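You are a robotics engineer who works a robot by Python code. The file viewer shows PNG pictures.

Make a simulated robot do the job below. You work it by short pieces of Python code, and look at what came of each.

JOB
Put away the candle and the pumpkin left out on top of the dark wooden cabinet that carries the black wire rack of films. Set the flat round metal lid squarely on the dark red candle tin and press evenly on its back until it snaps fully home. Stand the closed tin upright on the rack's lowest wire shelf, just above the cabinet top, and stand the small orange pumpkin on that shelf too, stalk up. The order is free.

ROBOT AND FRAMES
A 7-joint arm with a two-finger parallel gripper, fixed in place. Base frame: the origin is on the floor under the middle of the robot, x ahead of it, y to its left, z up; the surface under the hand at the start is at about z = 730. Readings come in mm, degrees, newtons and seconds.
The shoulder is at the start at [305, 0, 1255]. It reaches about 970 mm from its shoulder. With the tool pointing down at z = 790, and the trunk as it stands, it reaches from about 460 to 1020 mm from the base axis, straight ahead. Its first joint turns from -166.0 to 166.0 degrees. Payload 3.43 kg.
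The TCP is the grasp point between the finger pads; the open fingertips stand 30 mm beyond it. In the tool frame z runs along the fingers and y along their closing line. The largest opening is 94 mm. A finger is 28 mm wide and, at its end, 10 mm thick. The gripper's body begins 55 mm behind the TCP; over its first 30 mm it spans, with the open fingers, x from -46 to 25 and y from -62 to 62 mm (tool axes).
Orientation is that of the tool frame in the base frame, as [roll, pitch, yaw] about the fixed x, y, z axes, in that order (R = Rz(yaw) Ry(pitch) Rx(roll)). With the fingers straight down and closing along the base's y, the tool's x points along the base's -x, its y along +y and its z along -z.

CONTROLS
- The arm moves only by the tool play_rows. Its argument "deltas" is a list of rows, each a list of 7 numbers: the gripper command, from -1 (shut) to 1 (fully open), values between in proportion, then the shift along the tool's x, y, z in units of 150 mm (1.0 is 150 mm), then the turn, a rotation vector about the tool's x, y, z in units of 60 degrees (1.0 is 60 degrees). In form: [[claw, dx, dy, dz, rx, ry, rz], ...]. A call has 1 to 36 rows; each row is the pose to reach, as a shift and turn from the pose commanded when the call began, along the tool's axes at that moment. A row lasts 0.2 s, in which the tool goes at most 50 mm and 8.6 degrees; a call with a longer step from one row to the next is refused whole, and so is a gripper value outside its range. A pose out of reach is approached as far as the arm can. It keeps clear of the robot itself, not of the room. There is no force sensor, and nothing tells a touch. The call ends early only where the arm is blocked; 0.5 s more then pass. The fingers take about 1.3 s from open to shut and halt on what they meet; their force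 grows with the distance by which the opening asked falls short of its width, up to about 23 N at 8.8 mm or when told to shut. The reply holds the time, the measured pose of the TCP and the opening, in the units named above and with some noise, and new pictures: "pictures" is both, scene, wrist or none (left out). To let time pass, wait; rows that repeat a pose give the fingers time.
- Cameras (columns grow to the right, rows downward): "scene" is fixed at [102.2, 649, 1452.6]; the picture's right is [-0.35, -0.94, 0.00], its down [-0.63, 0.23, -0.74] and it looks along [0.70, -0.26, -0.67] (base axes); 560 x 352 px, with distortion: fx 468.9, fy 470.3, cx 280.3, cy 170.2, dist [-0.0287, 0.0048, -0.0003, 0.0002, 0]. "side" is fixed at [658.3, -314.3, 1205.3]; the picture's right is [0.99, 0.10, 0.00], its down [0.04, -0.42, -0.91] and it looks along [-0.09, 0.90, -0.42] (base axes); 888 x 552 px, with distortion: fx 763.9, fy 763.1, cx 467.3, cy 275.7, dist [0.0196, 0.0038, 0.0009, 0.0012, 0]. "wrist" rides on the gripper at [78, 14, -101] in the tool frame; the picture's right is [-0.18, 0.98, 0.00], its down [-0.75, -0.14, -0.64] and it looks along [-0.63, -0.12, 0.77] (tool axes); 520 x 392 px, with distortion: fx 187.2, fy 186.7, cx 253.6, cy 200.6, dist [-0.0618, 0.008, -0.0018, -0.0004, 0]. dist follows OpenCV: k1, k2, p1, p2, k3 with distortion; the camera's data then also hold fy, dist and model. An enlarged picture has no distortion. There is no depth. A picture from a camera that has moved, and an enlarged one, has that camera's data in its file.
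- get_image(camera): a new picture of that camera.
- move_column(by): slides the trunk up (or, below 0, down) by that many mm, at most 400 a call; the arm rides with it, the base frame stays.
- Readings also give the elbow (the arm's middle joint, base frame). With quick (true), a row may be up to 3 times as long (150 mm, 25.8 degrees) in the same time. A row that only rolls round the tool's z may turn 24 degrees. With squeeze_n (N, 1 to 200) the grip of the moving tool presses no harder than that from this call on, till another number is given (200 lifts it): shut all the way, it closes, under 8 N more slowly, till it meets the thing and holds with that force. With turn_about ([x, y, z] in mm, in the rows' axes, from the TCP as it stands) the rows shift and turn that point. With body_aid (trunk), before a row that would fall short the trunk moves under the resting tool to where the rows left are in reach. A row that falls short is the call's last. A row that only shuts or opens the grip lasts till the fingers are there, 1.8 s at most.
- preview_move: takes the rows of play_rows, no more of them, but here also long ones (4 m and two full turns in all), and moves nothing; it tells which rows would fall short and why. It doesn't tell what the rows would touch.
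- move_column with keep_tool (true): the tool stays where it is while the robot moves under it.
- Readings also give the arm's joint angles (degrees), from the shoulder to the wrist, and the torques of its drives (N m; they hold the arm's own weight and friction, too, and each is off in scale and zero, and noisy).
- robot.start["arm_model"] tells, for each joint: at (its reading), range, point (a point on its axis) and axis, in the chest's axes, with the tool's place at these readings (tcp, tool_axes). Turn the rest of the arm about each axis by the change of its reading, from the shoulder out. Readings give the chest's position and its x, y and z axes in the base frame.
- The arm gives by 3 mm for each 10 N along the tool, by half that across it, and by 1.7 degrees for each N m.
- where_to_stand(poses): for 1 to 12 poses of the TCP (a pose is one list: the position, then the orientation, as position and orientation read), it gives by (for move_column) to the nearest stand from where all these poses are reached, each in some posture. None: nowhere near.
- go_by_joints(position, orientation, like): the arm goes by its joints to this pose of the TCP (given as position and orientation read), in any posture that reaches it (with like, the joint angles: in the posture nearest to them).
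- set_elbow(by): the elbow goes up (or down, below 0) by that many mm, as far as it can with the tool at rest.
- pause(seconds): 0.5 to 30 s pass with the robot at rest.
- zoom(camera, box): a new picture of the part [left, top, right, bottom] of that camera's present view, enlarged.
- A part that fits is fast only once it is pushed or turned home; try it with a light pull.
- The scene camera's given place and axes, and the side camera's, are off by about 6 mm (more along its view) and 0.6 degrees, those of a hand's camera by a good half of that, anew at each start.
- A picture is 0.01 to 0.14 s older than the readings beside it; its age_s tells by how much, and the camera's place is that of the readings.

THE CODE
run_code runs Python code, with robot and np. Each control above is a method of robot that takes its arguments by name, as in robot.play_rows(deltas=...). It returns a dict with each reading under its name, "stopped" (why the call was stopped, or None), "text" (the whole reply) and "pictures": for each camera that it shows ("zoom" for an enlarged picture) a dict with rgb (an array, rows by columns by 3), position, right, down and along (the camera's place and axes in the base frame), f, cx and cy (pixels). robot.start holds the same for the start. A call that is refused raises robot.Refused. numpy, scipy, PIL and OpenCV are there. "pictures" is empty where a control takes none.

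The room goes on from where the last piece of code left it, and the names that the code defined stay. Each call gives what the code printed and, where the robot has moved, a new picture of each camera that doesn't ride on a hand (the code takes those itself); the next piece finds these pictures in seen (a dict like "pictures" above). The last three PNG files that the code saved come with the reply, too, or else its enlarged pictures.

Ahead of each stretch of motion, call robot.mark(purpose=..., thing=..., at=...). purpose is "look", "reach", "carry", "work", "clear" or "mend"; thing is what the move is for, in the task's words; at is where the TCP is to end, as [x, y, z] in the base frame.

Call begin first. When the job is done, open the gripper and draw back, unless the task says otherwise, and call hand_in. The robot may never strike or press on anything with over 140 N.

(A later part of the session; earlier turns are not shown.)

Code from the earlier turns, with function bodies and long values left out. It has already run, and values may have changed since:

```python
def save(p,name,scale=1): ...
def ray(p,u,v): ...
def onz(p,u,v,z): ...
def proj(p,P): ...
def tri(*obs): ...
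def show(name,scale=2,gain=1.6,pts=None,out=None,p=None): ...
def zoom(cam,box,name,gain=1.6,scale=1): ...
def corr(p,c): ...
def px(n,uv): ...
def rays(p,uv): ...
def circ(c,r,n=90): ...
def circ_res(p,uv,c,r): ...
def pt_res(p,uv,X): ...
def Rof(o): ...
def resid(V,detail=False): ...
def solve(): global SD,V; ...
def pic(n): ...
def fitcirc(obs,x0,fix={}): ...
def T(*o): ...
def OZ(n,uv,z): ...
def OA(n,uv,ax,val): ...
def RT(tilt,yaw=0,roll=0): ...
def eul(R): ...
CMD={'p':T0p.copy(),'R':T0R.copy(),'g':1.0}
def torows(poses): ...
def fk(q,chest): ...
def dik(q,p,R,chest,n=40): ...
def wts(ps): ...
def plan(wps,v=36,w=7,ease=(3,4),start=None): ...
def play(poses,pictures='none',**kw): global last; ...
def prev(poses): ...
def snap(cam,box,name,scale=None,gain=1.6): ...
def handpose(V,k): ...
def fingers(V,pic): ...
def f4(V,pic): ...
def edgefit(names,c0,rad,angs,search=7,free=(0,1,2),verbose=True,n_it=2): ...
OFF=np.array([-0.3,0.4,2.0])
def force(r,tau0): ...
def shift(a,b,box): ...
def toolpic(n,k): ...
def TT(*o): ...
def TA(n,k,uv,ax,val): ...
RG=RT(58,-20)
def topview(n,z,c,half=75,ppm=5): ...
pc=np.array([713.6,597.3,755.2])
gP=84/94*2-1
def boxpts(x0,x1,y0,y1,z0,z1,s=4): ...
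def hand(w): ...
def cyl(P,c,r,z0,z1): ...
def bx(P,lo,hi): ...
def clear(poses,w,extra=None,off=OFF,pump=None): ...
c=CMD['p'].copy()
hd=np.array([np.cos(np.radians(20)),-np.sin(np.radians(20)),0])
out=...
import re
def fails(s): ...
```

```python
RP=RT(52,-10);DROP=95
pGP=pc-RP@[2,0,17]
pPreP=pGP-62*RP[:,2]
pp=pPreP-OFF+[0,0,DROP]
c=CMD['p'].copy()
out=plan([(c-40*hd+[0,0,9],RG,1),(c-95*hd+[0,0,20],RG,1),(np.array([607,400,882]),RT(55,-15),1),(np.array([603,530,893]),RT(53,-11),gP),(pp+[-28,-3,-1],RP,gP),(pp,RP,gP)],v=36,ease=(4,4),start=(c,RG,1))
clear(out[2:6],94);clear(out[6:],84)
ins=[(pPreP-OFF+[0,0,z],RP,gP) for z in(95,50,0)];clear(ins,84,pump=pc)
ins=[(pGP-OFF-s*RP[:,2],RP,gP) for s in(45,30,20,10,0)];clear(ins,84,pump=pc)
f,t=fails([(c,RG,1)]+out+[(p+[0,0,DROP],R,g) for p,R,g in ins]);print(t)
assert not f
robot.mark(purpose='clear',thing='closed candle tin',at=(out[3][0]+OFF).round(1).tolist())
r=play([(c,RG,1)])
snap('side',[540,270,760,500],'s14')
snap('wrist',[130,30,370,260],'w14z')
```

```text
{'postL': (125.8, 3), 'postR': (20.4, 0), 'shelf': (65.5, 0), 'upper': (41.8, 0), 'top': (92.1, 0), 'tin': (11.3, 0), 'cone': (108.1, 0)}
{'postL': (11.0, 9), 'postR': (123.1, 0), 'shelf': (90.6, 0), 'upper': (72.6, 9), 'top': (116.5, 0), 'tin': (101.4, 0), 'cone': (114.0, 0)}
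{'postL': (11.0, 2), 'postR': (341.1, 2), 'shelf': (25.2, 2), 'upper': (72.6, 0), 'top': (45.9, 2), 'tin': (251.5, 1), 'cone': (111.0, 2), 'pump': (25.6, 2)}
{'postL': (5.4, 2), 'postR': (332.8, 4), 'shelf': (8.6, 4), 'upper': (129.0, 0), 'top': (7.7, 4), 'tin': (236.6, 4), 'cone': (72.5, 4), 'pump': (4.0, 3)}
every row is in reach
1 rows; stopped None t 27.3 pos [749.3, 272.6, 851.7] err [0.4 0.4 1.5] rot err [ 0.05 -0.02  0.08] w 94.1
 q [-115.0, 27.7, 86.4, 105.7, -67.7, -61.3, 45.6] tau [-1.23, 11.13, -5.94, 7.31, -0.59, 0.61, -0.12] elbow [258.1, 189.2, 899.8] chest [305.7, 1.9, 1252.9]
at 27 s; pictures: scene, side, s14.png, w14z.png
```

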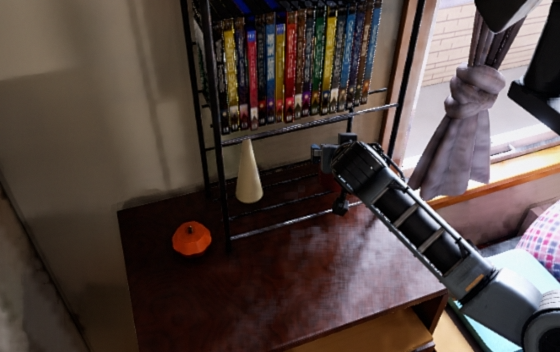

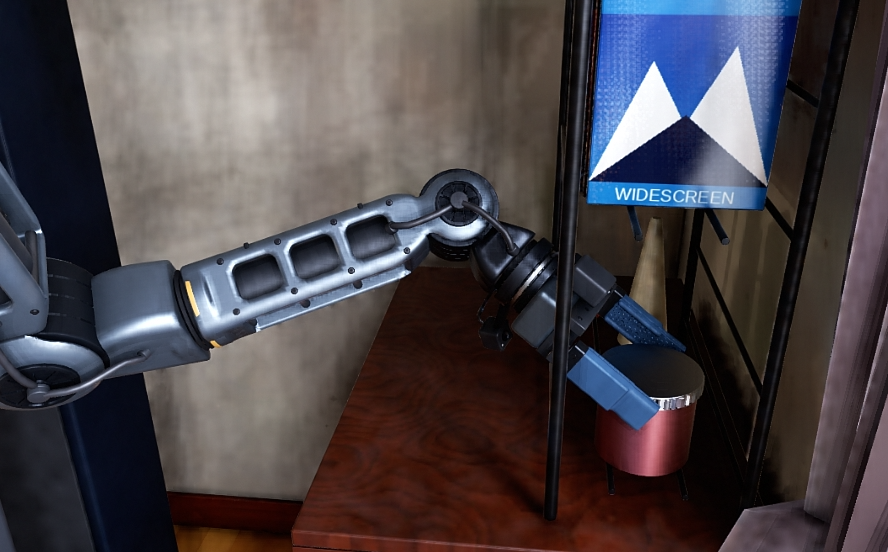

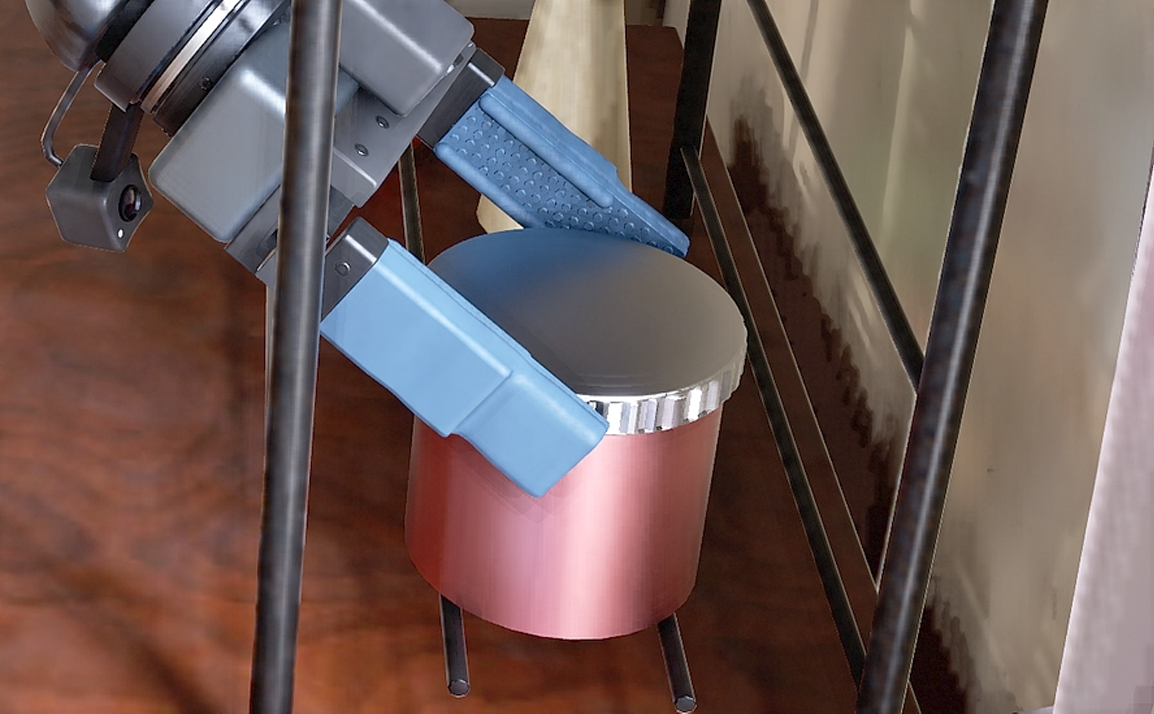

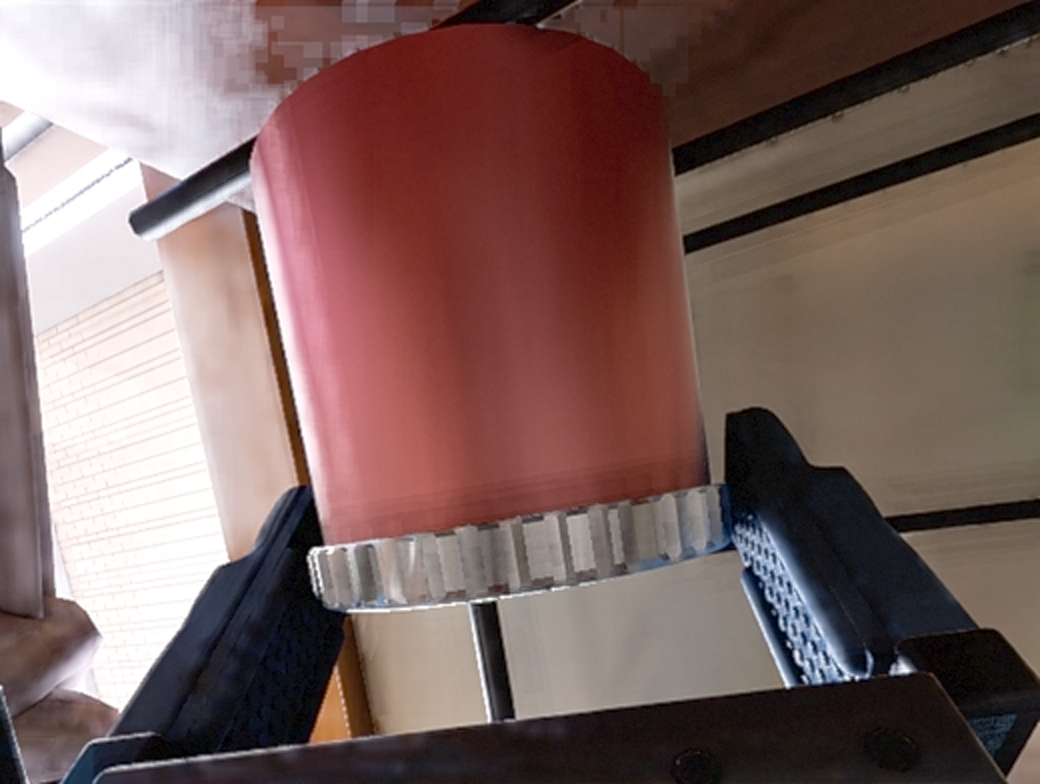

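```python
out2=[(p+(RG@[0,-.8,0] if i<2 else 0),R,g) for i,(p,R,g) in enumerate(out)]
r=play(out2[:4])
robot.mark(purpose='reach',thing='small orange pumpkin',at=pGP.round(1).tolist())
if r['stopped'] is None and np.linalg.norm(np.array(r['position'])-CMD['p'])<6:
    o=plan([(np.array([612,400,882]),RT(55,-15),1),(np.array([603,530,893]),RT(53,-11),gP),(pp+[-28,-3,-1],RP,gP),(pp,RP,gP)],v=38,ease=(2,4))
    clear(o[:3],94);clear(o[3:],84)
    f,t=fails(o);print(t)
    if not f: r=play(o)
```

```text
4 rows; stopped None t 28.7 pos [668.5, 298.8, 869.8] err [-0.6 -0.8  1.6] rot err [ 0.07 -0.13  0.07] w 94.1
 q [-131.4, 29.0, 92.0, 111.8, -73.8, -68.3, 50.3] tau [-0.76, 10.24, -6.34, 7.52, -0.91, 0.55, -0.11] elbow [206.3, 170.3, 900.9] chest [305.6, 1.8, 1252.6]
{'postL': (104.2, 2), 'postR': (39.9, 0), 'shelf': (74.3, 0), 'upper': (58.3, 0), 'top': (102.2, 0), 'tin': (44.8, 0), 'cone': (104.0, 1)}
{'postL': (11.0, 8), 'postR': (147.3, 0), 'shelf': (93.1, 0), 'upper': (72.6, 8), 'top': (120.7, 0), 'tin': (112.4, 0), 'cone': (109.5, 0)}
every row is in reach
12 rows; stopped None t 31.6 pos [651.4, 606.5, 903.1] err [-2.4 -1.   4.7] rot err [ 0.09 -0.22 -0.04] w 83.9
 q [-99.6, 55.1, 61.7, 60.0, -93.5, -68.4, 68.3] tau [-1.19, 25.55, -7.37, 6.11, -0.84, 0.32, -0.04] elbow [282.0, 340.9, 1039.3] chest [306.7, 2.2, 1254.2]
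at 32 s; pictures: scene, side
```

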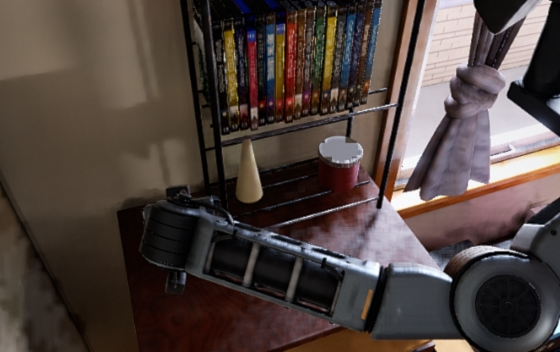

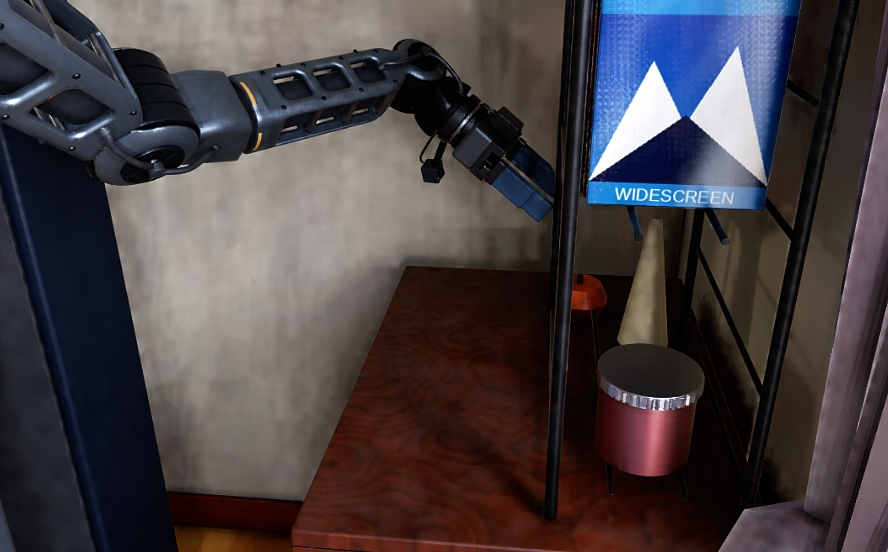

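```python
r0=r
r=robot.move_column(by=-DROP);print(r['text'])
CMD['p']=CMD['p']+[0,0,-DROP]
print('err',np.array(r['position'])-CMD['p'])
snap('wrist',[110,20,390,250],'w15z')
snap('side',[470,220,640,340],'s15')
snap('wrist',None,'w15')
```

```text
time_s: 33.3
position: [653.0, 606.4, 807.4]
orientation: [179.7, 52.2, 169.8]
gripper_width: 83.9
joint angles: [-99.9, 55.4, 62.7, 60.3, -94.2, -67.9, 68.1]
joint torques: [-0.56, 25.58, -8.22, 5.83, -0.95, 0.41, -0.03]
elbow: [278.6, 340.9, 946.3]
trunk travel left (down, up): [-275.0, 215.0]
chest position: [306.1, 2.3, 1158.3]
chest axes: [[1.0, 0.0, -0.0011], [0.0, 1.0, -0.0014], [0.0011, 0.0014, 1.0]]
err [-0.81 -1.1   3.99]
at 33 s; pictures: scene, side, w15z.png, s15.png, w15.png
```

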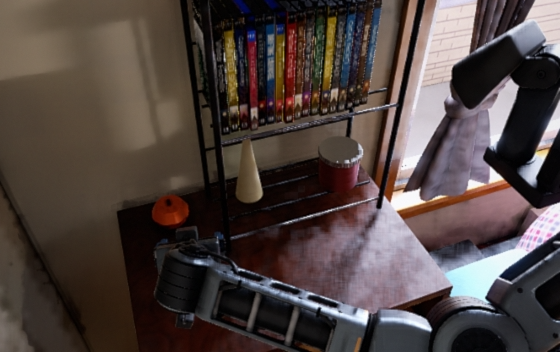

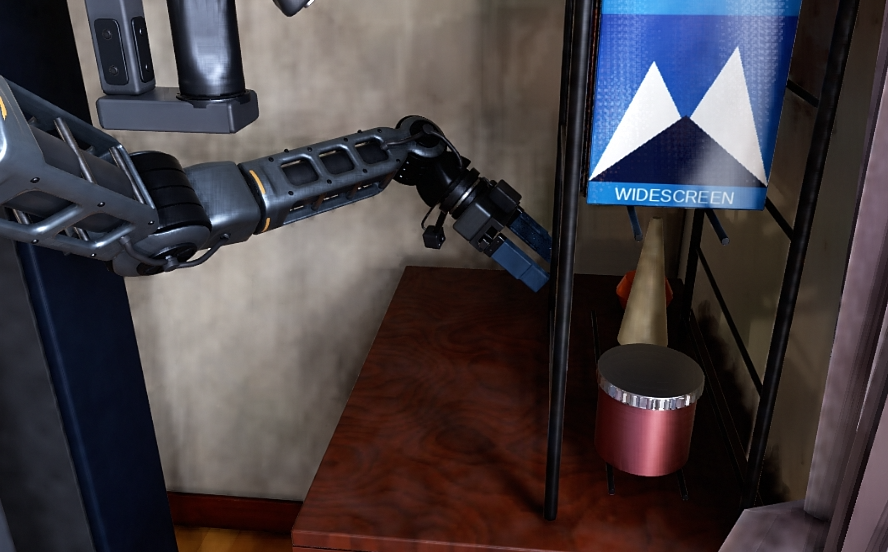

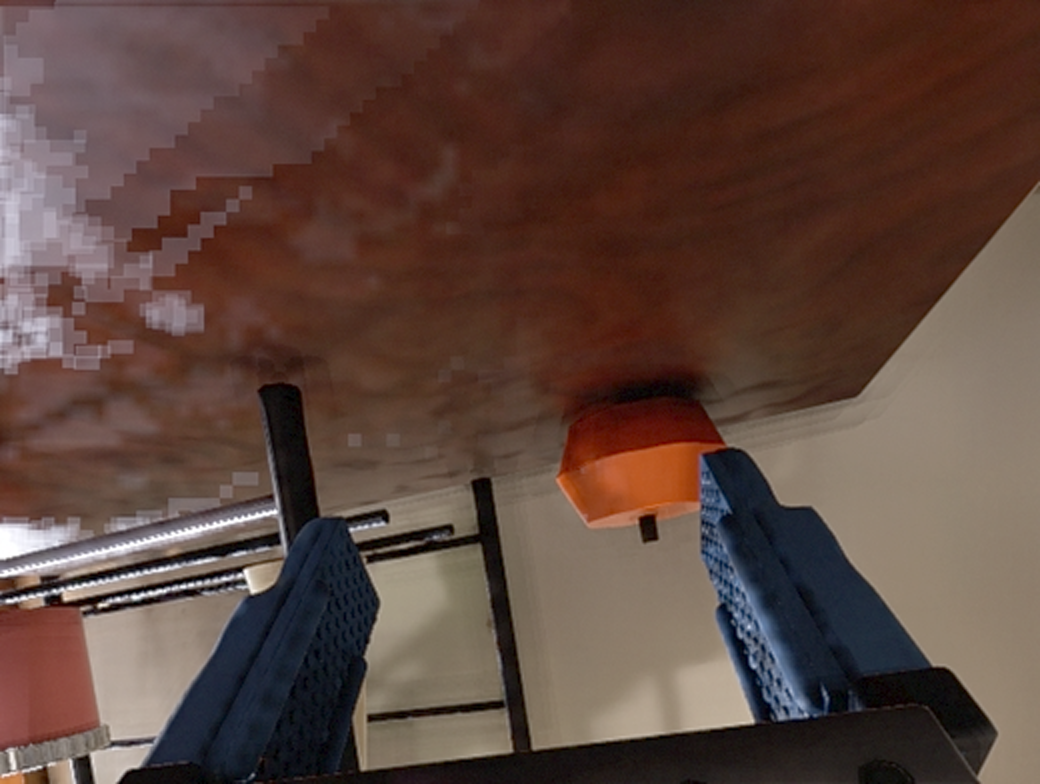

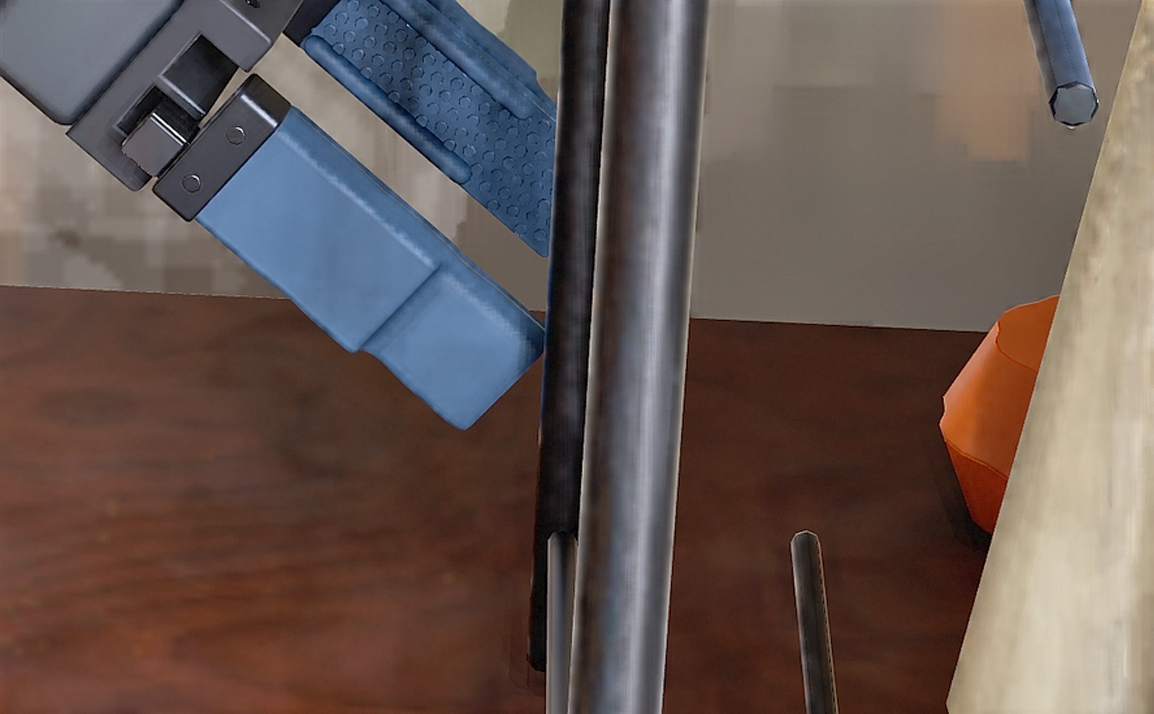

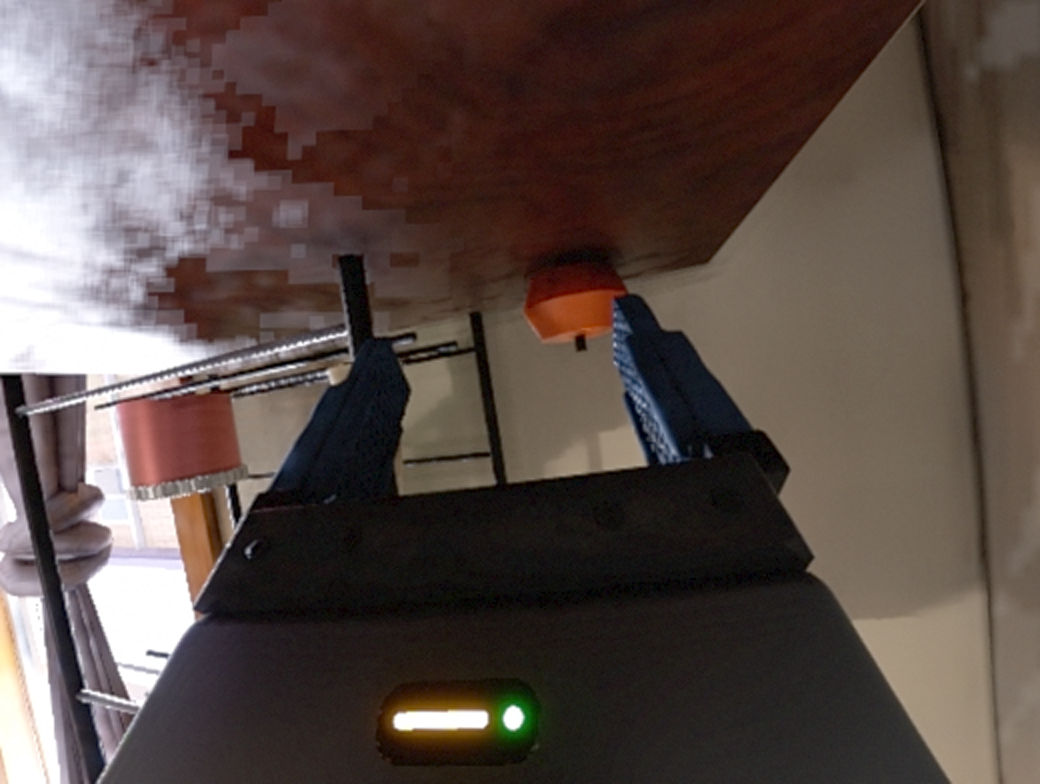

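```python
snap('scene',[130,175,235,260],'c15')
snap('wrist',[240,110,340,190],'w15p')
snap('side',[590,250,710,340],'s15p')
```

```text
at 33 s; pictures: c15.png, w15p.png, s15p.png
```

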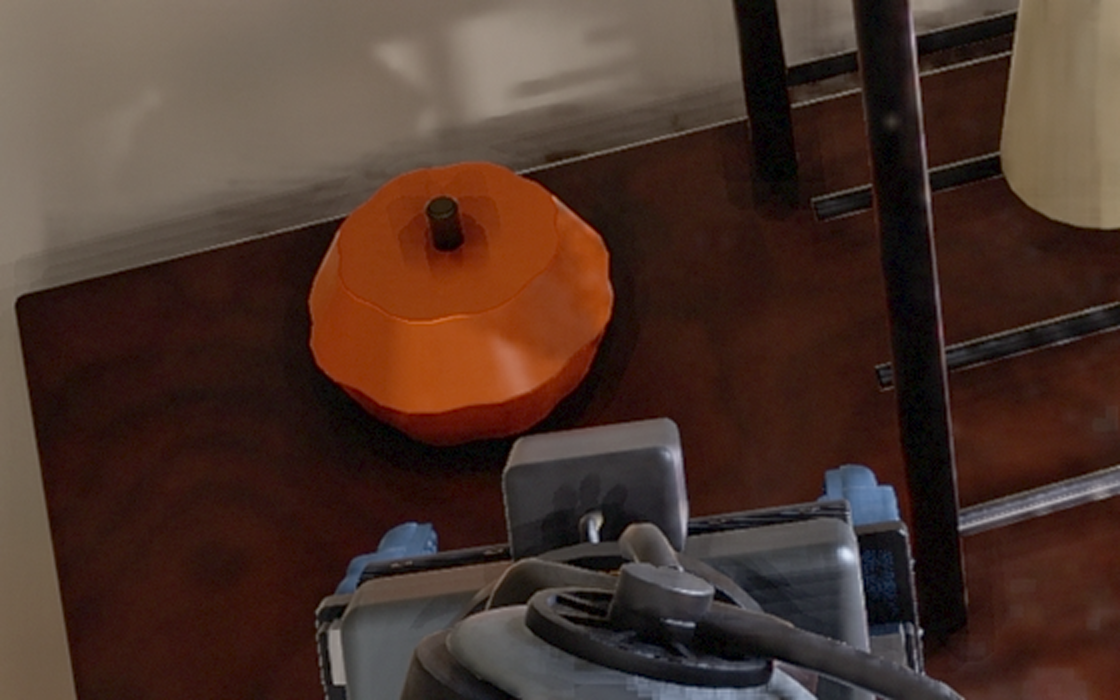

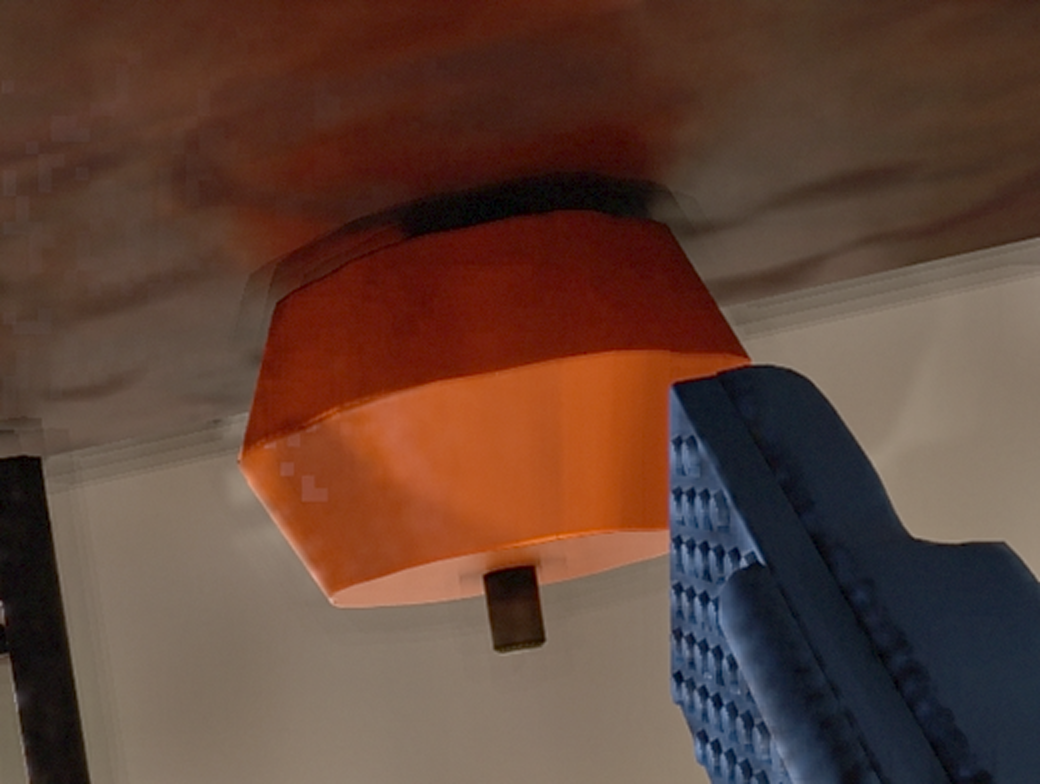

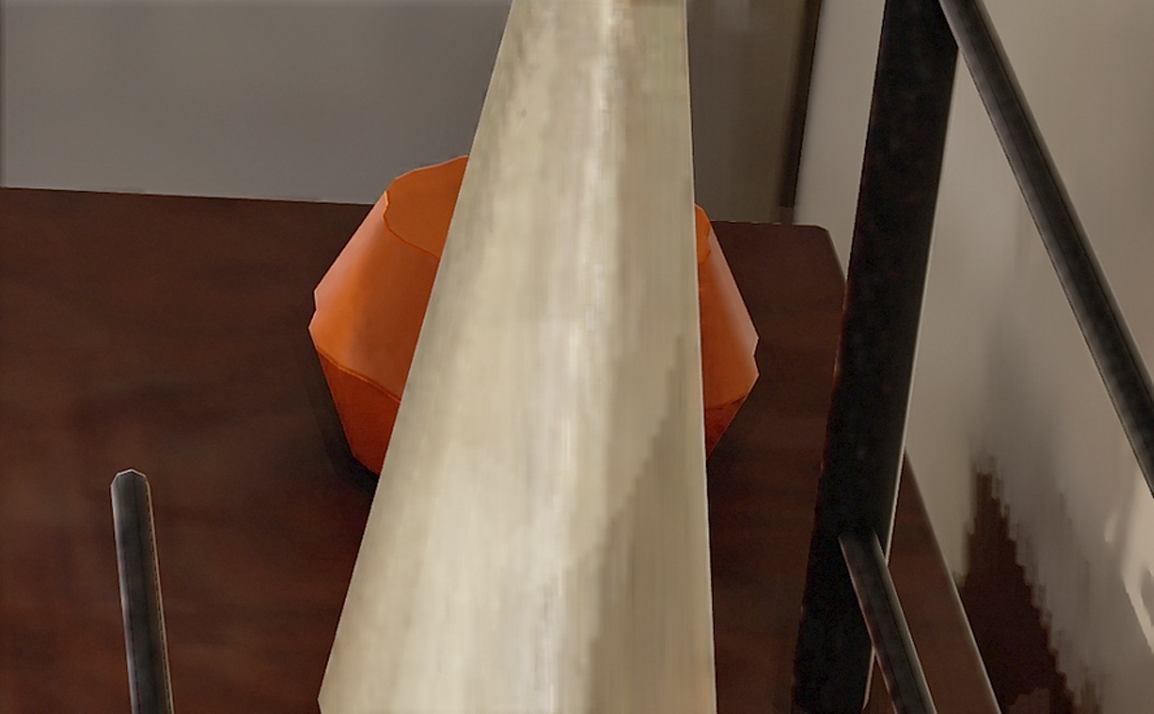

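```python
print('stalk',T(('c15',(442,207)),('w15p',(518,648))),OZ('c15',(442,207),787.6))
e,_=fitcirc([('c15',[(308,305),(315,365),(360,395),(420,413),(510,400),(575,355),(605,320),(612,295),(605,250)]),('s15p',[(310,328),(330,358),(390,397),(757,372),(730,402),(316,292)]),('w15p',[(240,460),(330,413),(440,380),(620,351),(745,358)])],[790,620,755,37.5]);print(e,_)
e2,_=fitcirc([('c15',[(338,255),(360,208),(410,172),(480,162),(535,185),(558,230),(520,292),(430,321),(365,302)]),('s15p',[(386,210),(400,178),(460,157),(420,248),(708,225)])],[790,620,776,27]);print(e2,_)
pc=np.array([e[0],e[1],755.2])
print('check post',proj(pic('w15z'),[679.3,534.4,735.4])*2, 'seen (279,388)')
for tilt in(30,45,52,60):
    print(tilt,[(yaw,round(np.linalg.norm((pc-222*RT(tilt,yaw)[:,2])[:2]-[304,0])),wts([(pc-RT(tilt,yaw)@[2,0,17],RT(tilt,yaw))])[4:]) for yaw in(-5,0,5,10,15,20,30)])
```

```text
stalk (array([802.3, 621.6, 786.5]), [0.8, 0.8]) [801.2 622.5 787.6]
[801.11 622.91 754.61  37.35] 0.57
[801.02 622.55 776.38  26.59] 0.28
check post [[281.57 391.07]] seen (279,388)
30 [(-5, 741, 'None'), (0, 733, 'None'), (5, 725, 'None'), (10, 717, 'None'), (15, 711, '-200.0'), (20, 705, '-200.0'), (30, 695, '-100.0')]
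45 [(-5, 722, 'None'), (0, 710, 'None'), (5, 698, 'None'), (10, 687, '-200.0'), (15, 677, '-200.0'), (20, 668, '-200.0'), (30, 653, '-200.0')]
52 [(-5, 715, 'None'), (0, 701, 'None'), (5, 688, 'None'), (10, 676, '-200.0'), (15, 664, '-200.0'), (20, 654, '-200.0'), (30, 637, '-200.0')]
60 [(-5, 709, 'None'), (0, 694, 'None'), (5, 679, '-100.0'), (10, 665, '-200.0'), (15, 652, '-200.0'), (20, 641, '-200.0'), (30, 622, '-200.0')]
at 33 s; pictures: scene, side
```

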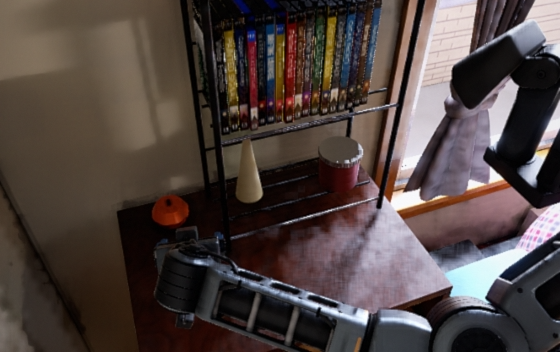

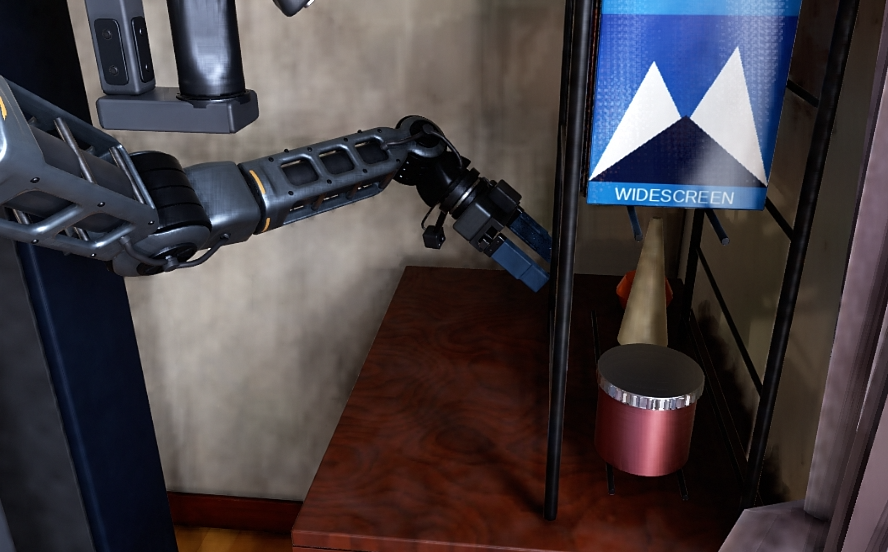

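```python
pc=np.array([801.1,622.7,755.0])
OFF2=np.array([-0.8,-0.8,3.5])
def armclear(poses,r,off=OFF2):
    q=np.array(r['joint angles']);ch=np.array(r['chest position']);best=[1e9,1e9,1e9,1e9]
    for p,R,g in poses:
        q,pts,e=dik(q,p+off,R,ch,n=3);_,_,pts,axs=fk(q,ch)
        w=pts[5];a6=axs[5];f=axs[4];t=np.linspace(0,2*np.pi,24,endpoint=False)
        def cylp(c,a,r_,l0,l1):
            u=np.cross(a,[.3,.5,.8]);u/=np.linalg.norm(u);v=np.cross(a,u)
            return np.vstack([c+a*l+r_*(np.outer(np.cos(t),u)+np.outer(np.sin(t),v)) for l in np.linspace(l0,l1,int(abs(l1-l0)/10)+2)])
        Wr=np.vstack([cylp(w,a6,39,-42,42),cylp(w,a6,16,-62,62)]);Fa=cylp(w,f,52,-360,-35)
        post=np.array([679.3,534.4])
        best=[min(best[0],cyl(Wr,post,6,730,1500)),min(best[1],cyl(Fa,post,6,730,1500)),min(best[2],bx(np.vstack([Wr,Fa]),[676,204,993],[842,534.5,1300])),min(best[3],bx(np.vstack([Wr,Fa]),[460,171,0],[866,728,730]))]
    return 'wrist/post %.0f forearm/post %.0f upper %.0f top %.0f'%tuple(best),q.round(0)
def hand(w):
    h=w/2;L=[]
    for s in(1,-1):
        for b in((-14,14,h,h+10,1,30),(-14,14,h,h+14.5,-42,1),(-16,16,h,h+16,-62,-42)):
            P=boxpts(*b);P[:,1]*=s;L.append(P)
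    t=np.linspace(0,2*np.pi,36,endpoint=False)
    L+=[boxpts(-26,26,-50,50,-110,-55),boxpts(-49,-25,-22,22,-102,-62),boxpts(75,92,0,28,-135,-93),boxpts(92,105,0,28,-125,-106)]+[np.c_[39*np.cos(t),39*np.sin(t),0*t+z] for z in range(-170,-109,6)]
    return np.vstack(L)
def approach(tilt,yaw,dz=0):
    R_=RT(tilt,yaw);pg=pc-R_@[3,0,18]-OFF2+[0,0,dz]
    Rm=RT(tilt,yaw*.55);Rn=RT(tilt-1,-4)
    pm_=pc-Rm@[3,0,18+55]-OFF2+[0,0,dz]
    return plan([(np.array([695,613,803+dz]),Rn,gP),(pm_,Rm,gP),(pg-20*R_[:,2],R_,gP),(pg,R_,gP)],v=18),R_,pg
for tilt in(53,56):
  for yaw in(4,7,10):
    for dz in(0,30,60):
        o,R_,pg=approach(tilt,yaw,dz)
        s=o+[(pg+np.array([.5,.87,0])*y,R_,gP) for y in range(4,25,4)]
        f,t=fails(s)
        print(tilt,yaw,dz,[('way',i,len(o)) if i<=len(o) else 4*(i-len(o)) for i in f])
    o,R_,pg=approach(tilt,yaw);print('   ',armclear(o,r));clear(o,84,off=OFF2,pump=pc)
```

```text
53 4 0 [8, 12, 16, 20, 24]
53 4 30 [8, 12, 16, 20, 24]
53 4 60 [12, 16, 20, 24]
    ('wrist/post 30 forearm/post 38 upper 72 top 104', array([-80.,  57.,  59.,  41., -92., -48.,  62.]))
{'postL': (10.8, 0), 'postR': (340.7, 0), 'shelf': (22.1, 1), 'upper': (97.0, 6), 'top': (9.0, 10), 'tin': (249.7, 8), 'cone': (76.4, 8), 'pump': (3.8, 8)}
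53 7 0 [16, 20, 24]
53 7 30 [16, 20, 24]
53 7 60 [20, 24]
    ('wrist/post 22 forearm/post 37 upper 66 top 105', array([-82.,  56.,  61.,  45., -88., -46.,  55.]))
{'postL': (10.9, 0), 'postR': (340.8, 0), 'shelf': (22.2, 1), 'upper': (93.1, 6), 'top': (9.0, 10), 'tin': (246.4, 7), 'cone': (73.6, 10), 'pump': (3.7, 8)}
53 10 0 [24]
53 10 30 [24]
53 10 60 [24]
    ('wrist/post 13 forearm/post 38 upper 59 top 105', array([-83.,  56.,  62.,  49., -85., -43.,  49.]))
{'postL': (10.9, 0), 'postR': (340.8, 7), 'shelf': (22.3, 1), 'upper': (89.4, 6), 'top': (9.0, 10), 'tin': (242.8, 7), 'cone': (70.8, 10), 'pump': (3.6, 8)}
56 4 0 [8, 12, 16, 20, 24]
56 4 30 [12, 16, 20, 24]
56 4 60 [12, 16, 20, 24]
    ('wrist/post 35 forearm/post 44 upper 82 top 95', array([-80.,  56.,  57.,  41., -94., -47.,  65.]))
{'postL': (10.8, 0), 'postR': (340.7, 0), 'shelf': (22.0, 1), 'upper': (107.0, 6), 'top': (9.2, 10), 'tin': (249.9, 8), 'cone': (76.4, 8), 'pump': (3.8, 8)}
56 7 0 [16, 20, 24]
56 7 30 [20, 24]
56 7 60 [20, 24]
    ('wrist/post 26 forearm/post 43 upper 77 top 95', array([-82.,  55.,  59.,  45., -91., -44.,  59.]))
{'postL': (10.8, 0), 'postR': (340.8, 0), 'shelf': (22.2, 1), 'upper': (103.1, 6), 'top': (9.2, 10), 'tin': (246.4, 7), 'cone': (73.6, 10), 'pump': (3.7, 8)}
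56 10 0 [24]
56 10 30 []
56 10 60 []
    ('wrist/post 18 forearm/post 44 upper 70 top 95', array([-83.,  54.,  61.,  49., -87., -42.,  53.]))
{'postL': (10.4, 8), 'postR': (340.2, 7), 'shelf': (22.3, 1), 'upper': (99.3, 6), 'top': (9.2, 10), 'tin': (242.8, 7), 'cone': (70.8, 9), 'pump': (3.6, 8)}
at 33 s; pictures: scene, side
```

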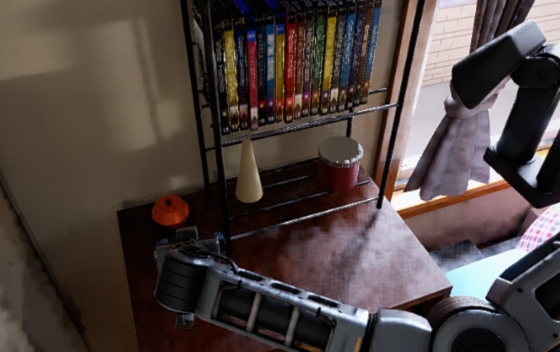

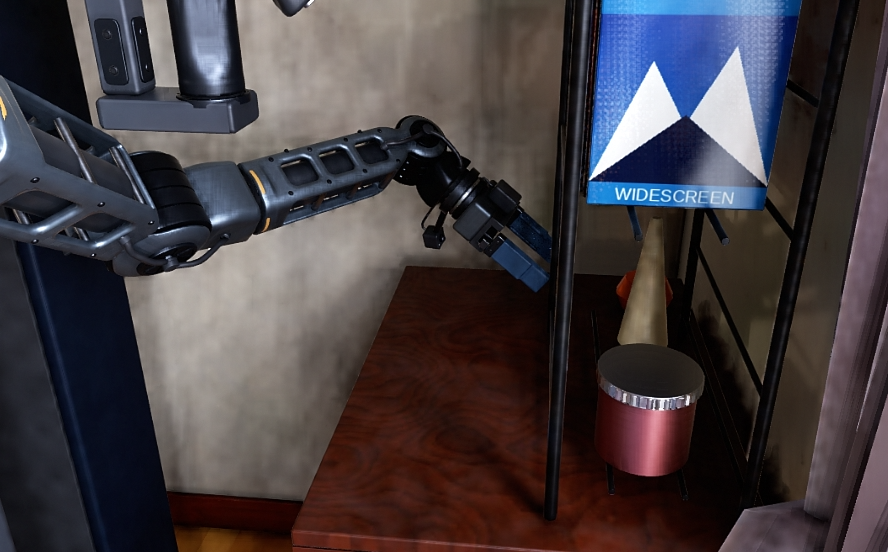

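```python
RP=RT(54,7)
pGP=pc-RP@[3,0,18]
Rm=RT(54,5)
pm_=pc-Rm@[3,0,18+45]-OFF2
o=plan([(np.array([695,614,803]),RT(53,-4),gP),(pm_,Rm,gP)],v=22,ease=(2.5,3))
clear(o,84,off=OFF2,pump=pc);print(armclear(o,r))
f,t=fails(o+[(pGP-OFF2-20*RP[:,2],RP,gP),(pGP-OFF2,RP,gP)]);print(t)
assert not f
robot.mark(purpose='reach',thing='small orange pumpkin',at=pGP.round(1).tolist())
r=play(o)
snap('wrist',[130,30,370,250],'w16')
snap('scene',[120,165,250,275],'c16')
```

```text
{'postL': (11.9, 0), 'postR': (341.3, 0), 'shelf': (22.8, 0), 'upper': (97.9, 6), 'top': (35.5, 6), 'tin': (248.4, 6), 'cone': (77.3, 6), 'pump': (15.2, 6)}
('wrist/post 53 forearm/post 78 upper 74 top 128', array([-89.,  55.,  62.,  55., -87., -50.,  53.]))
every row is in reach
7 rows; stopped None t 35.8 pos [750.7, 617.1, 795.4] err [-2.2 -2.1  4.4] rot err [ 0.18  0.01 -0.06] w 83.9
 q [-81.7, 47.5, 37.0, 56.4, -68.8, -60.8, 55.7] tau [-1.4, 25.97, -5.28, 8.17, -0.69, 0.35, -0.2] elbow [375.6, 311.6, 912.1] chest [306.3, 2.2, 1158.7]
at 36 s; pictures: scene, side, w16.png, c16.png
```

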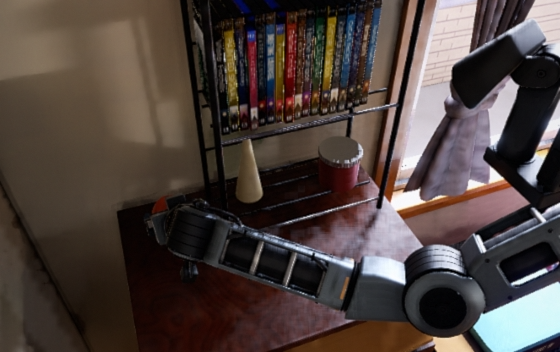

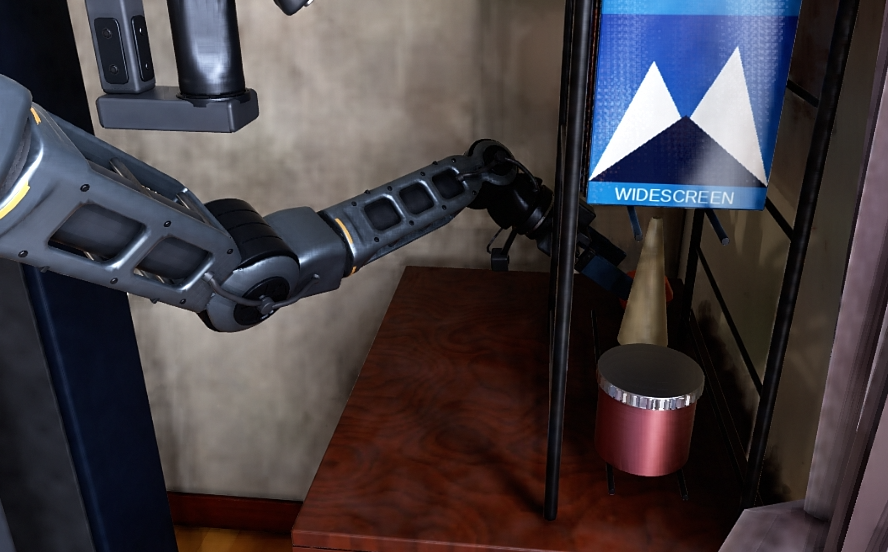

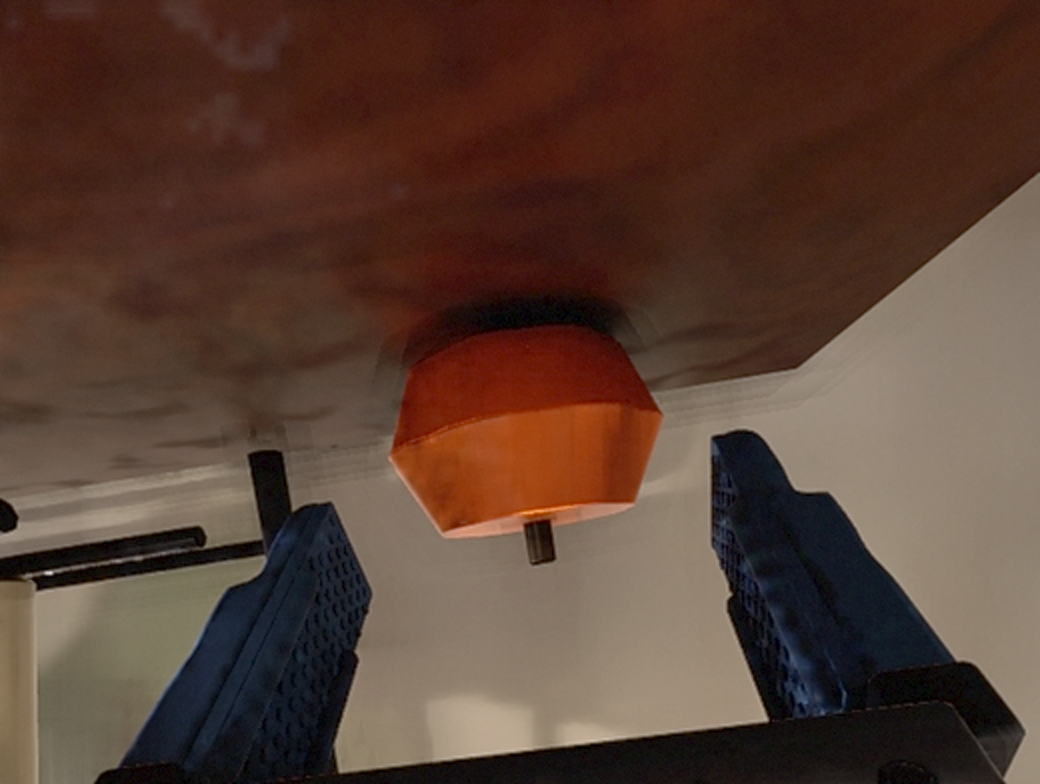

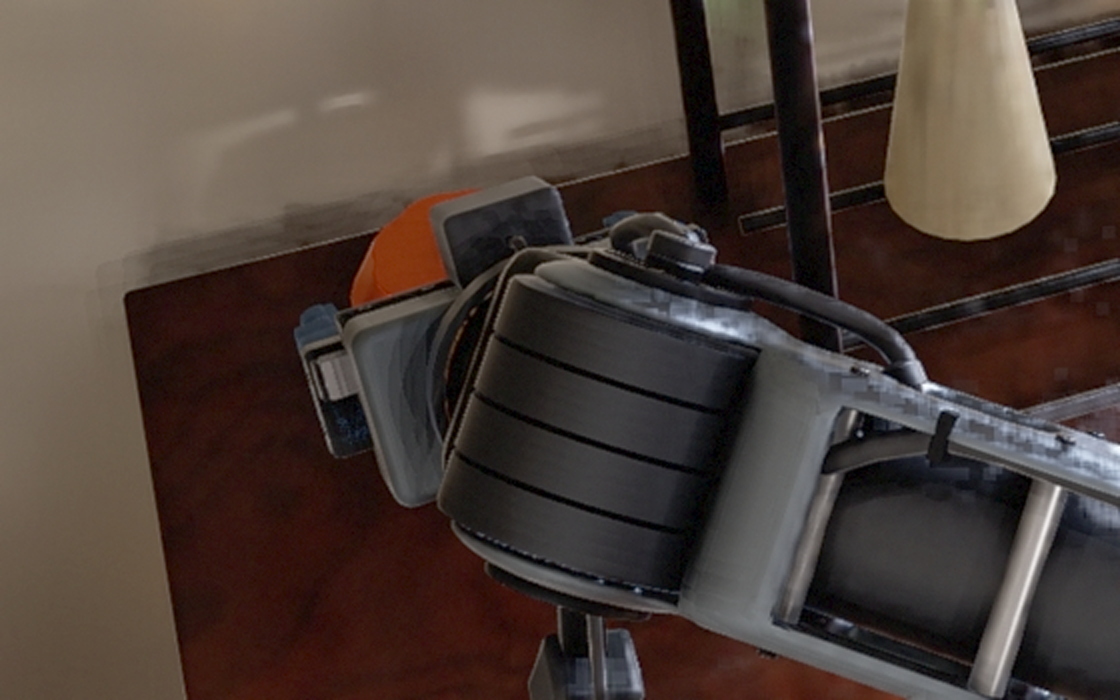

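```python
p=pic('w16')
print('stalk',OA('w16',(542,562),0,801.1),'eq mid',OA('w16',((389+663)/2,(460+414)/2),0,801.1-9))
print((proj(p,[[801.1,622.7,787.6]])+.5)*2-.5)
u=(proj(p,circ(pc,37.5,360))+.5)*2-.5;print(u[u[:,0].argmin()],u[u[:,0].argmax()])
OFF2=np.array([-1.8,-1.8,4.0])
o=plan([(pGP-OFF2-22*RP[:,2],RP,gP),(pGP-OFF2,RP,gP)],v=14,ease=(2,3))
clear(o,84,off=OFF2,pump=pc);print(armclear(o,r,OFF2))
f,t=fails(o);print(t)
```

```text
stalk [801.1 620.8 786.3] eq mid [792.1 621.7 753.4]
[[549.37 565.63]]
[394.79 464.52] [668.58 421.42]
{'postL': (17.0, 2), 'postR': (344.8, 0), 'shelf': (25.6, 4), 'upper': (97.3, 0), 'top': (9.0, 4), 'tin': (245.9, 1), 'cone': (73.6, 4), 'pump': (3.9, 2)}
('wrist/post 24 forearm/post 32 upper 70 top 101', array([-75.,  50.,  36.,  45., -70., -54.,  59.]))
every row is in reach
at 36 s; pictures: scene, side
```

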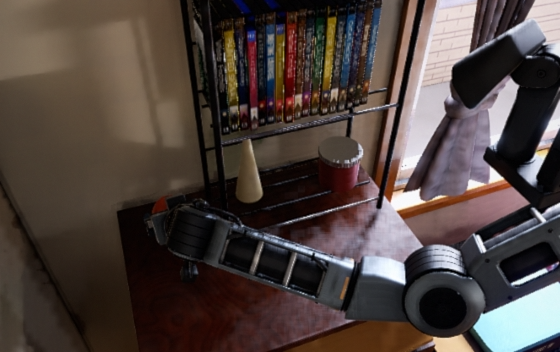

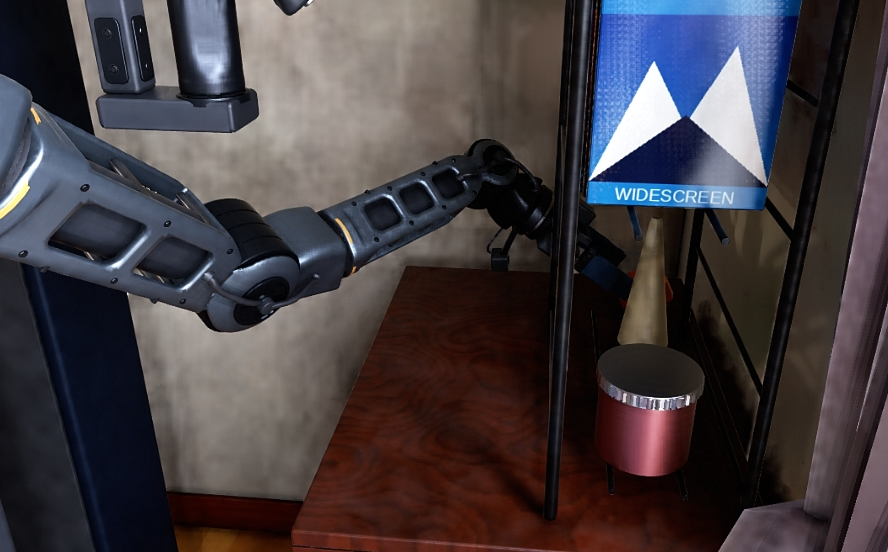

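```python
pc=np.array([801.1,621.3,753.9]);pGP=pc-RP@[3,0,17]
o=plan([(pGP-OFF2-22*RP[:,2],RP,gP),(pGP-OFF2,RP,gP)],v=14,ease=(2,3))
f,t=fails(o);assert not f,t
r=play(o)
snap('wrist',[130,30,370,250],'w17')
snap('side',[540,220,700,340],'s17')
pm=np.array(r['position']);Rm=Rof(r['orientation']);print('in tool',Rm.T@(pc-pm))
```

```text
5 rows; stopped None t 37.5 pos [788.2, 619.9, 766.1] err [-2.8 -1.7  3.8] rot err [-0.12 -0.01  0.04] w 83.9
 q [-72.7, 48.6, 27.8, 45.9, -64.9, -56.5, 59.7] tau [-1.43, 27.33, -3.64, 8.53, -0.63, 0.48, -0.18] elbow [419.7, 305.6, 920.3] chest [306.4, 2.2, 1158.2]
in tool [ 2.24 -0.17 17.67]
at 37 s; pictures: scene, side, w17.png, s17.png
```

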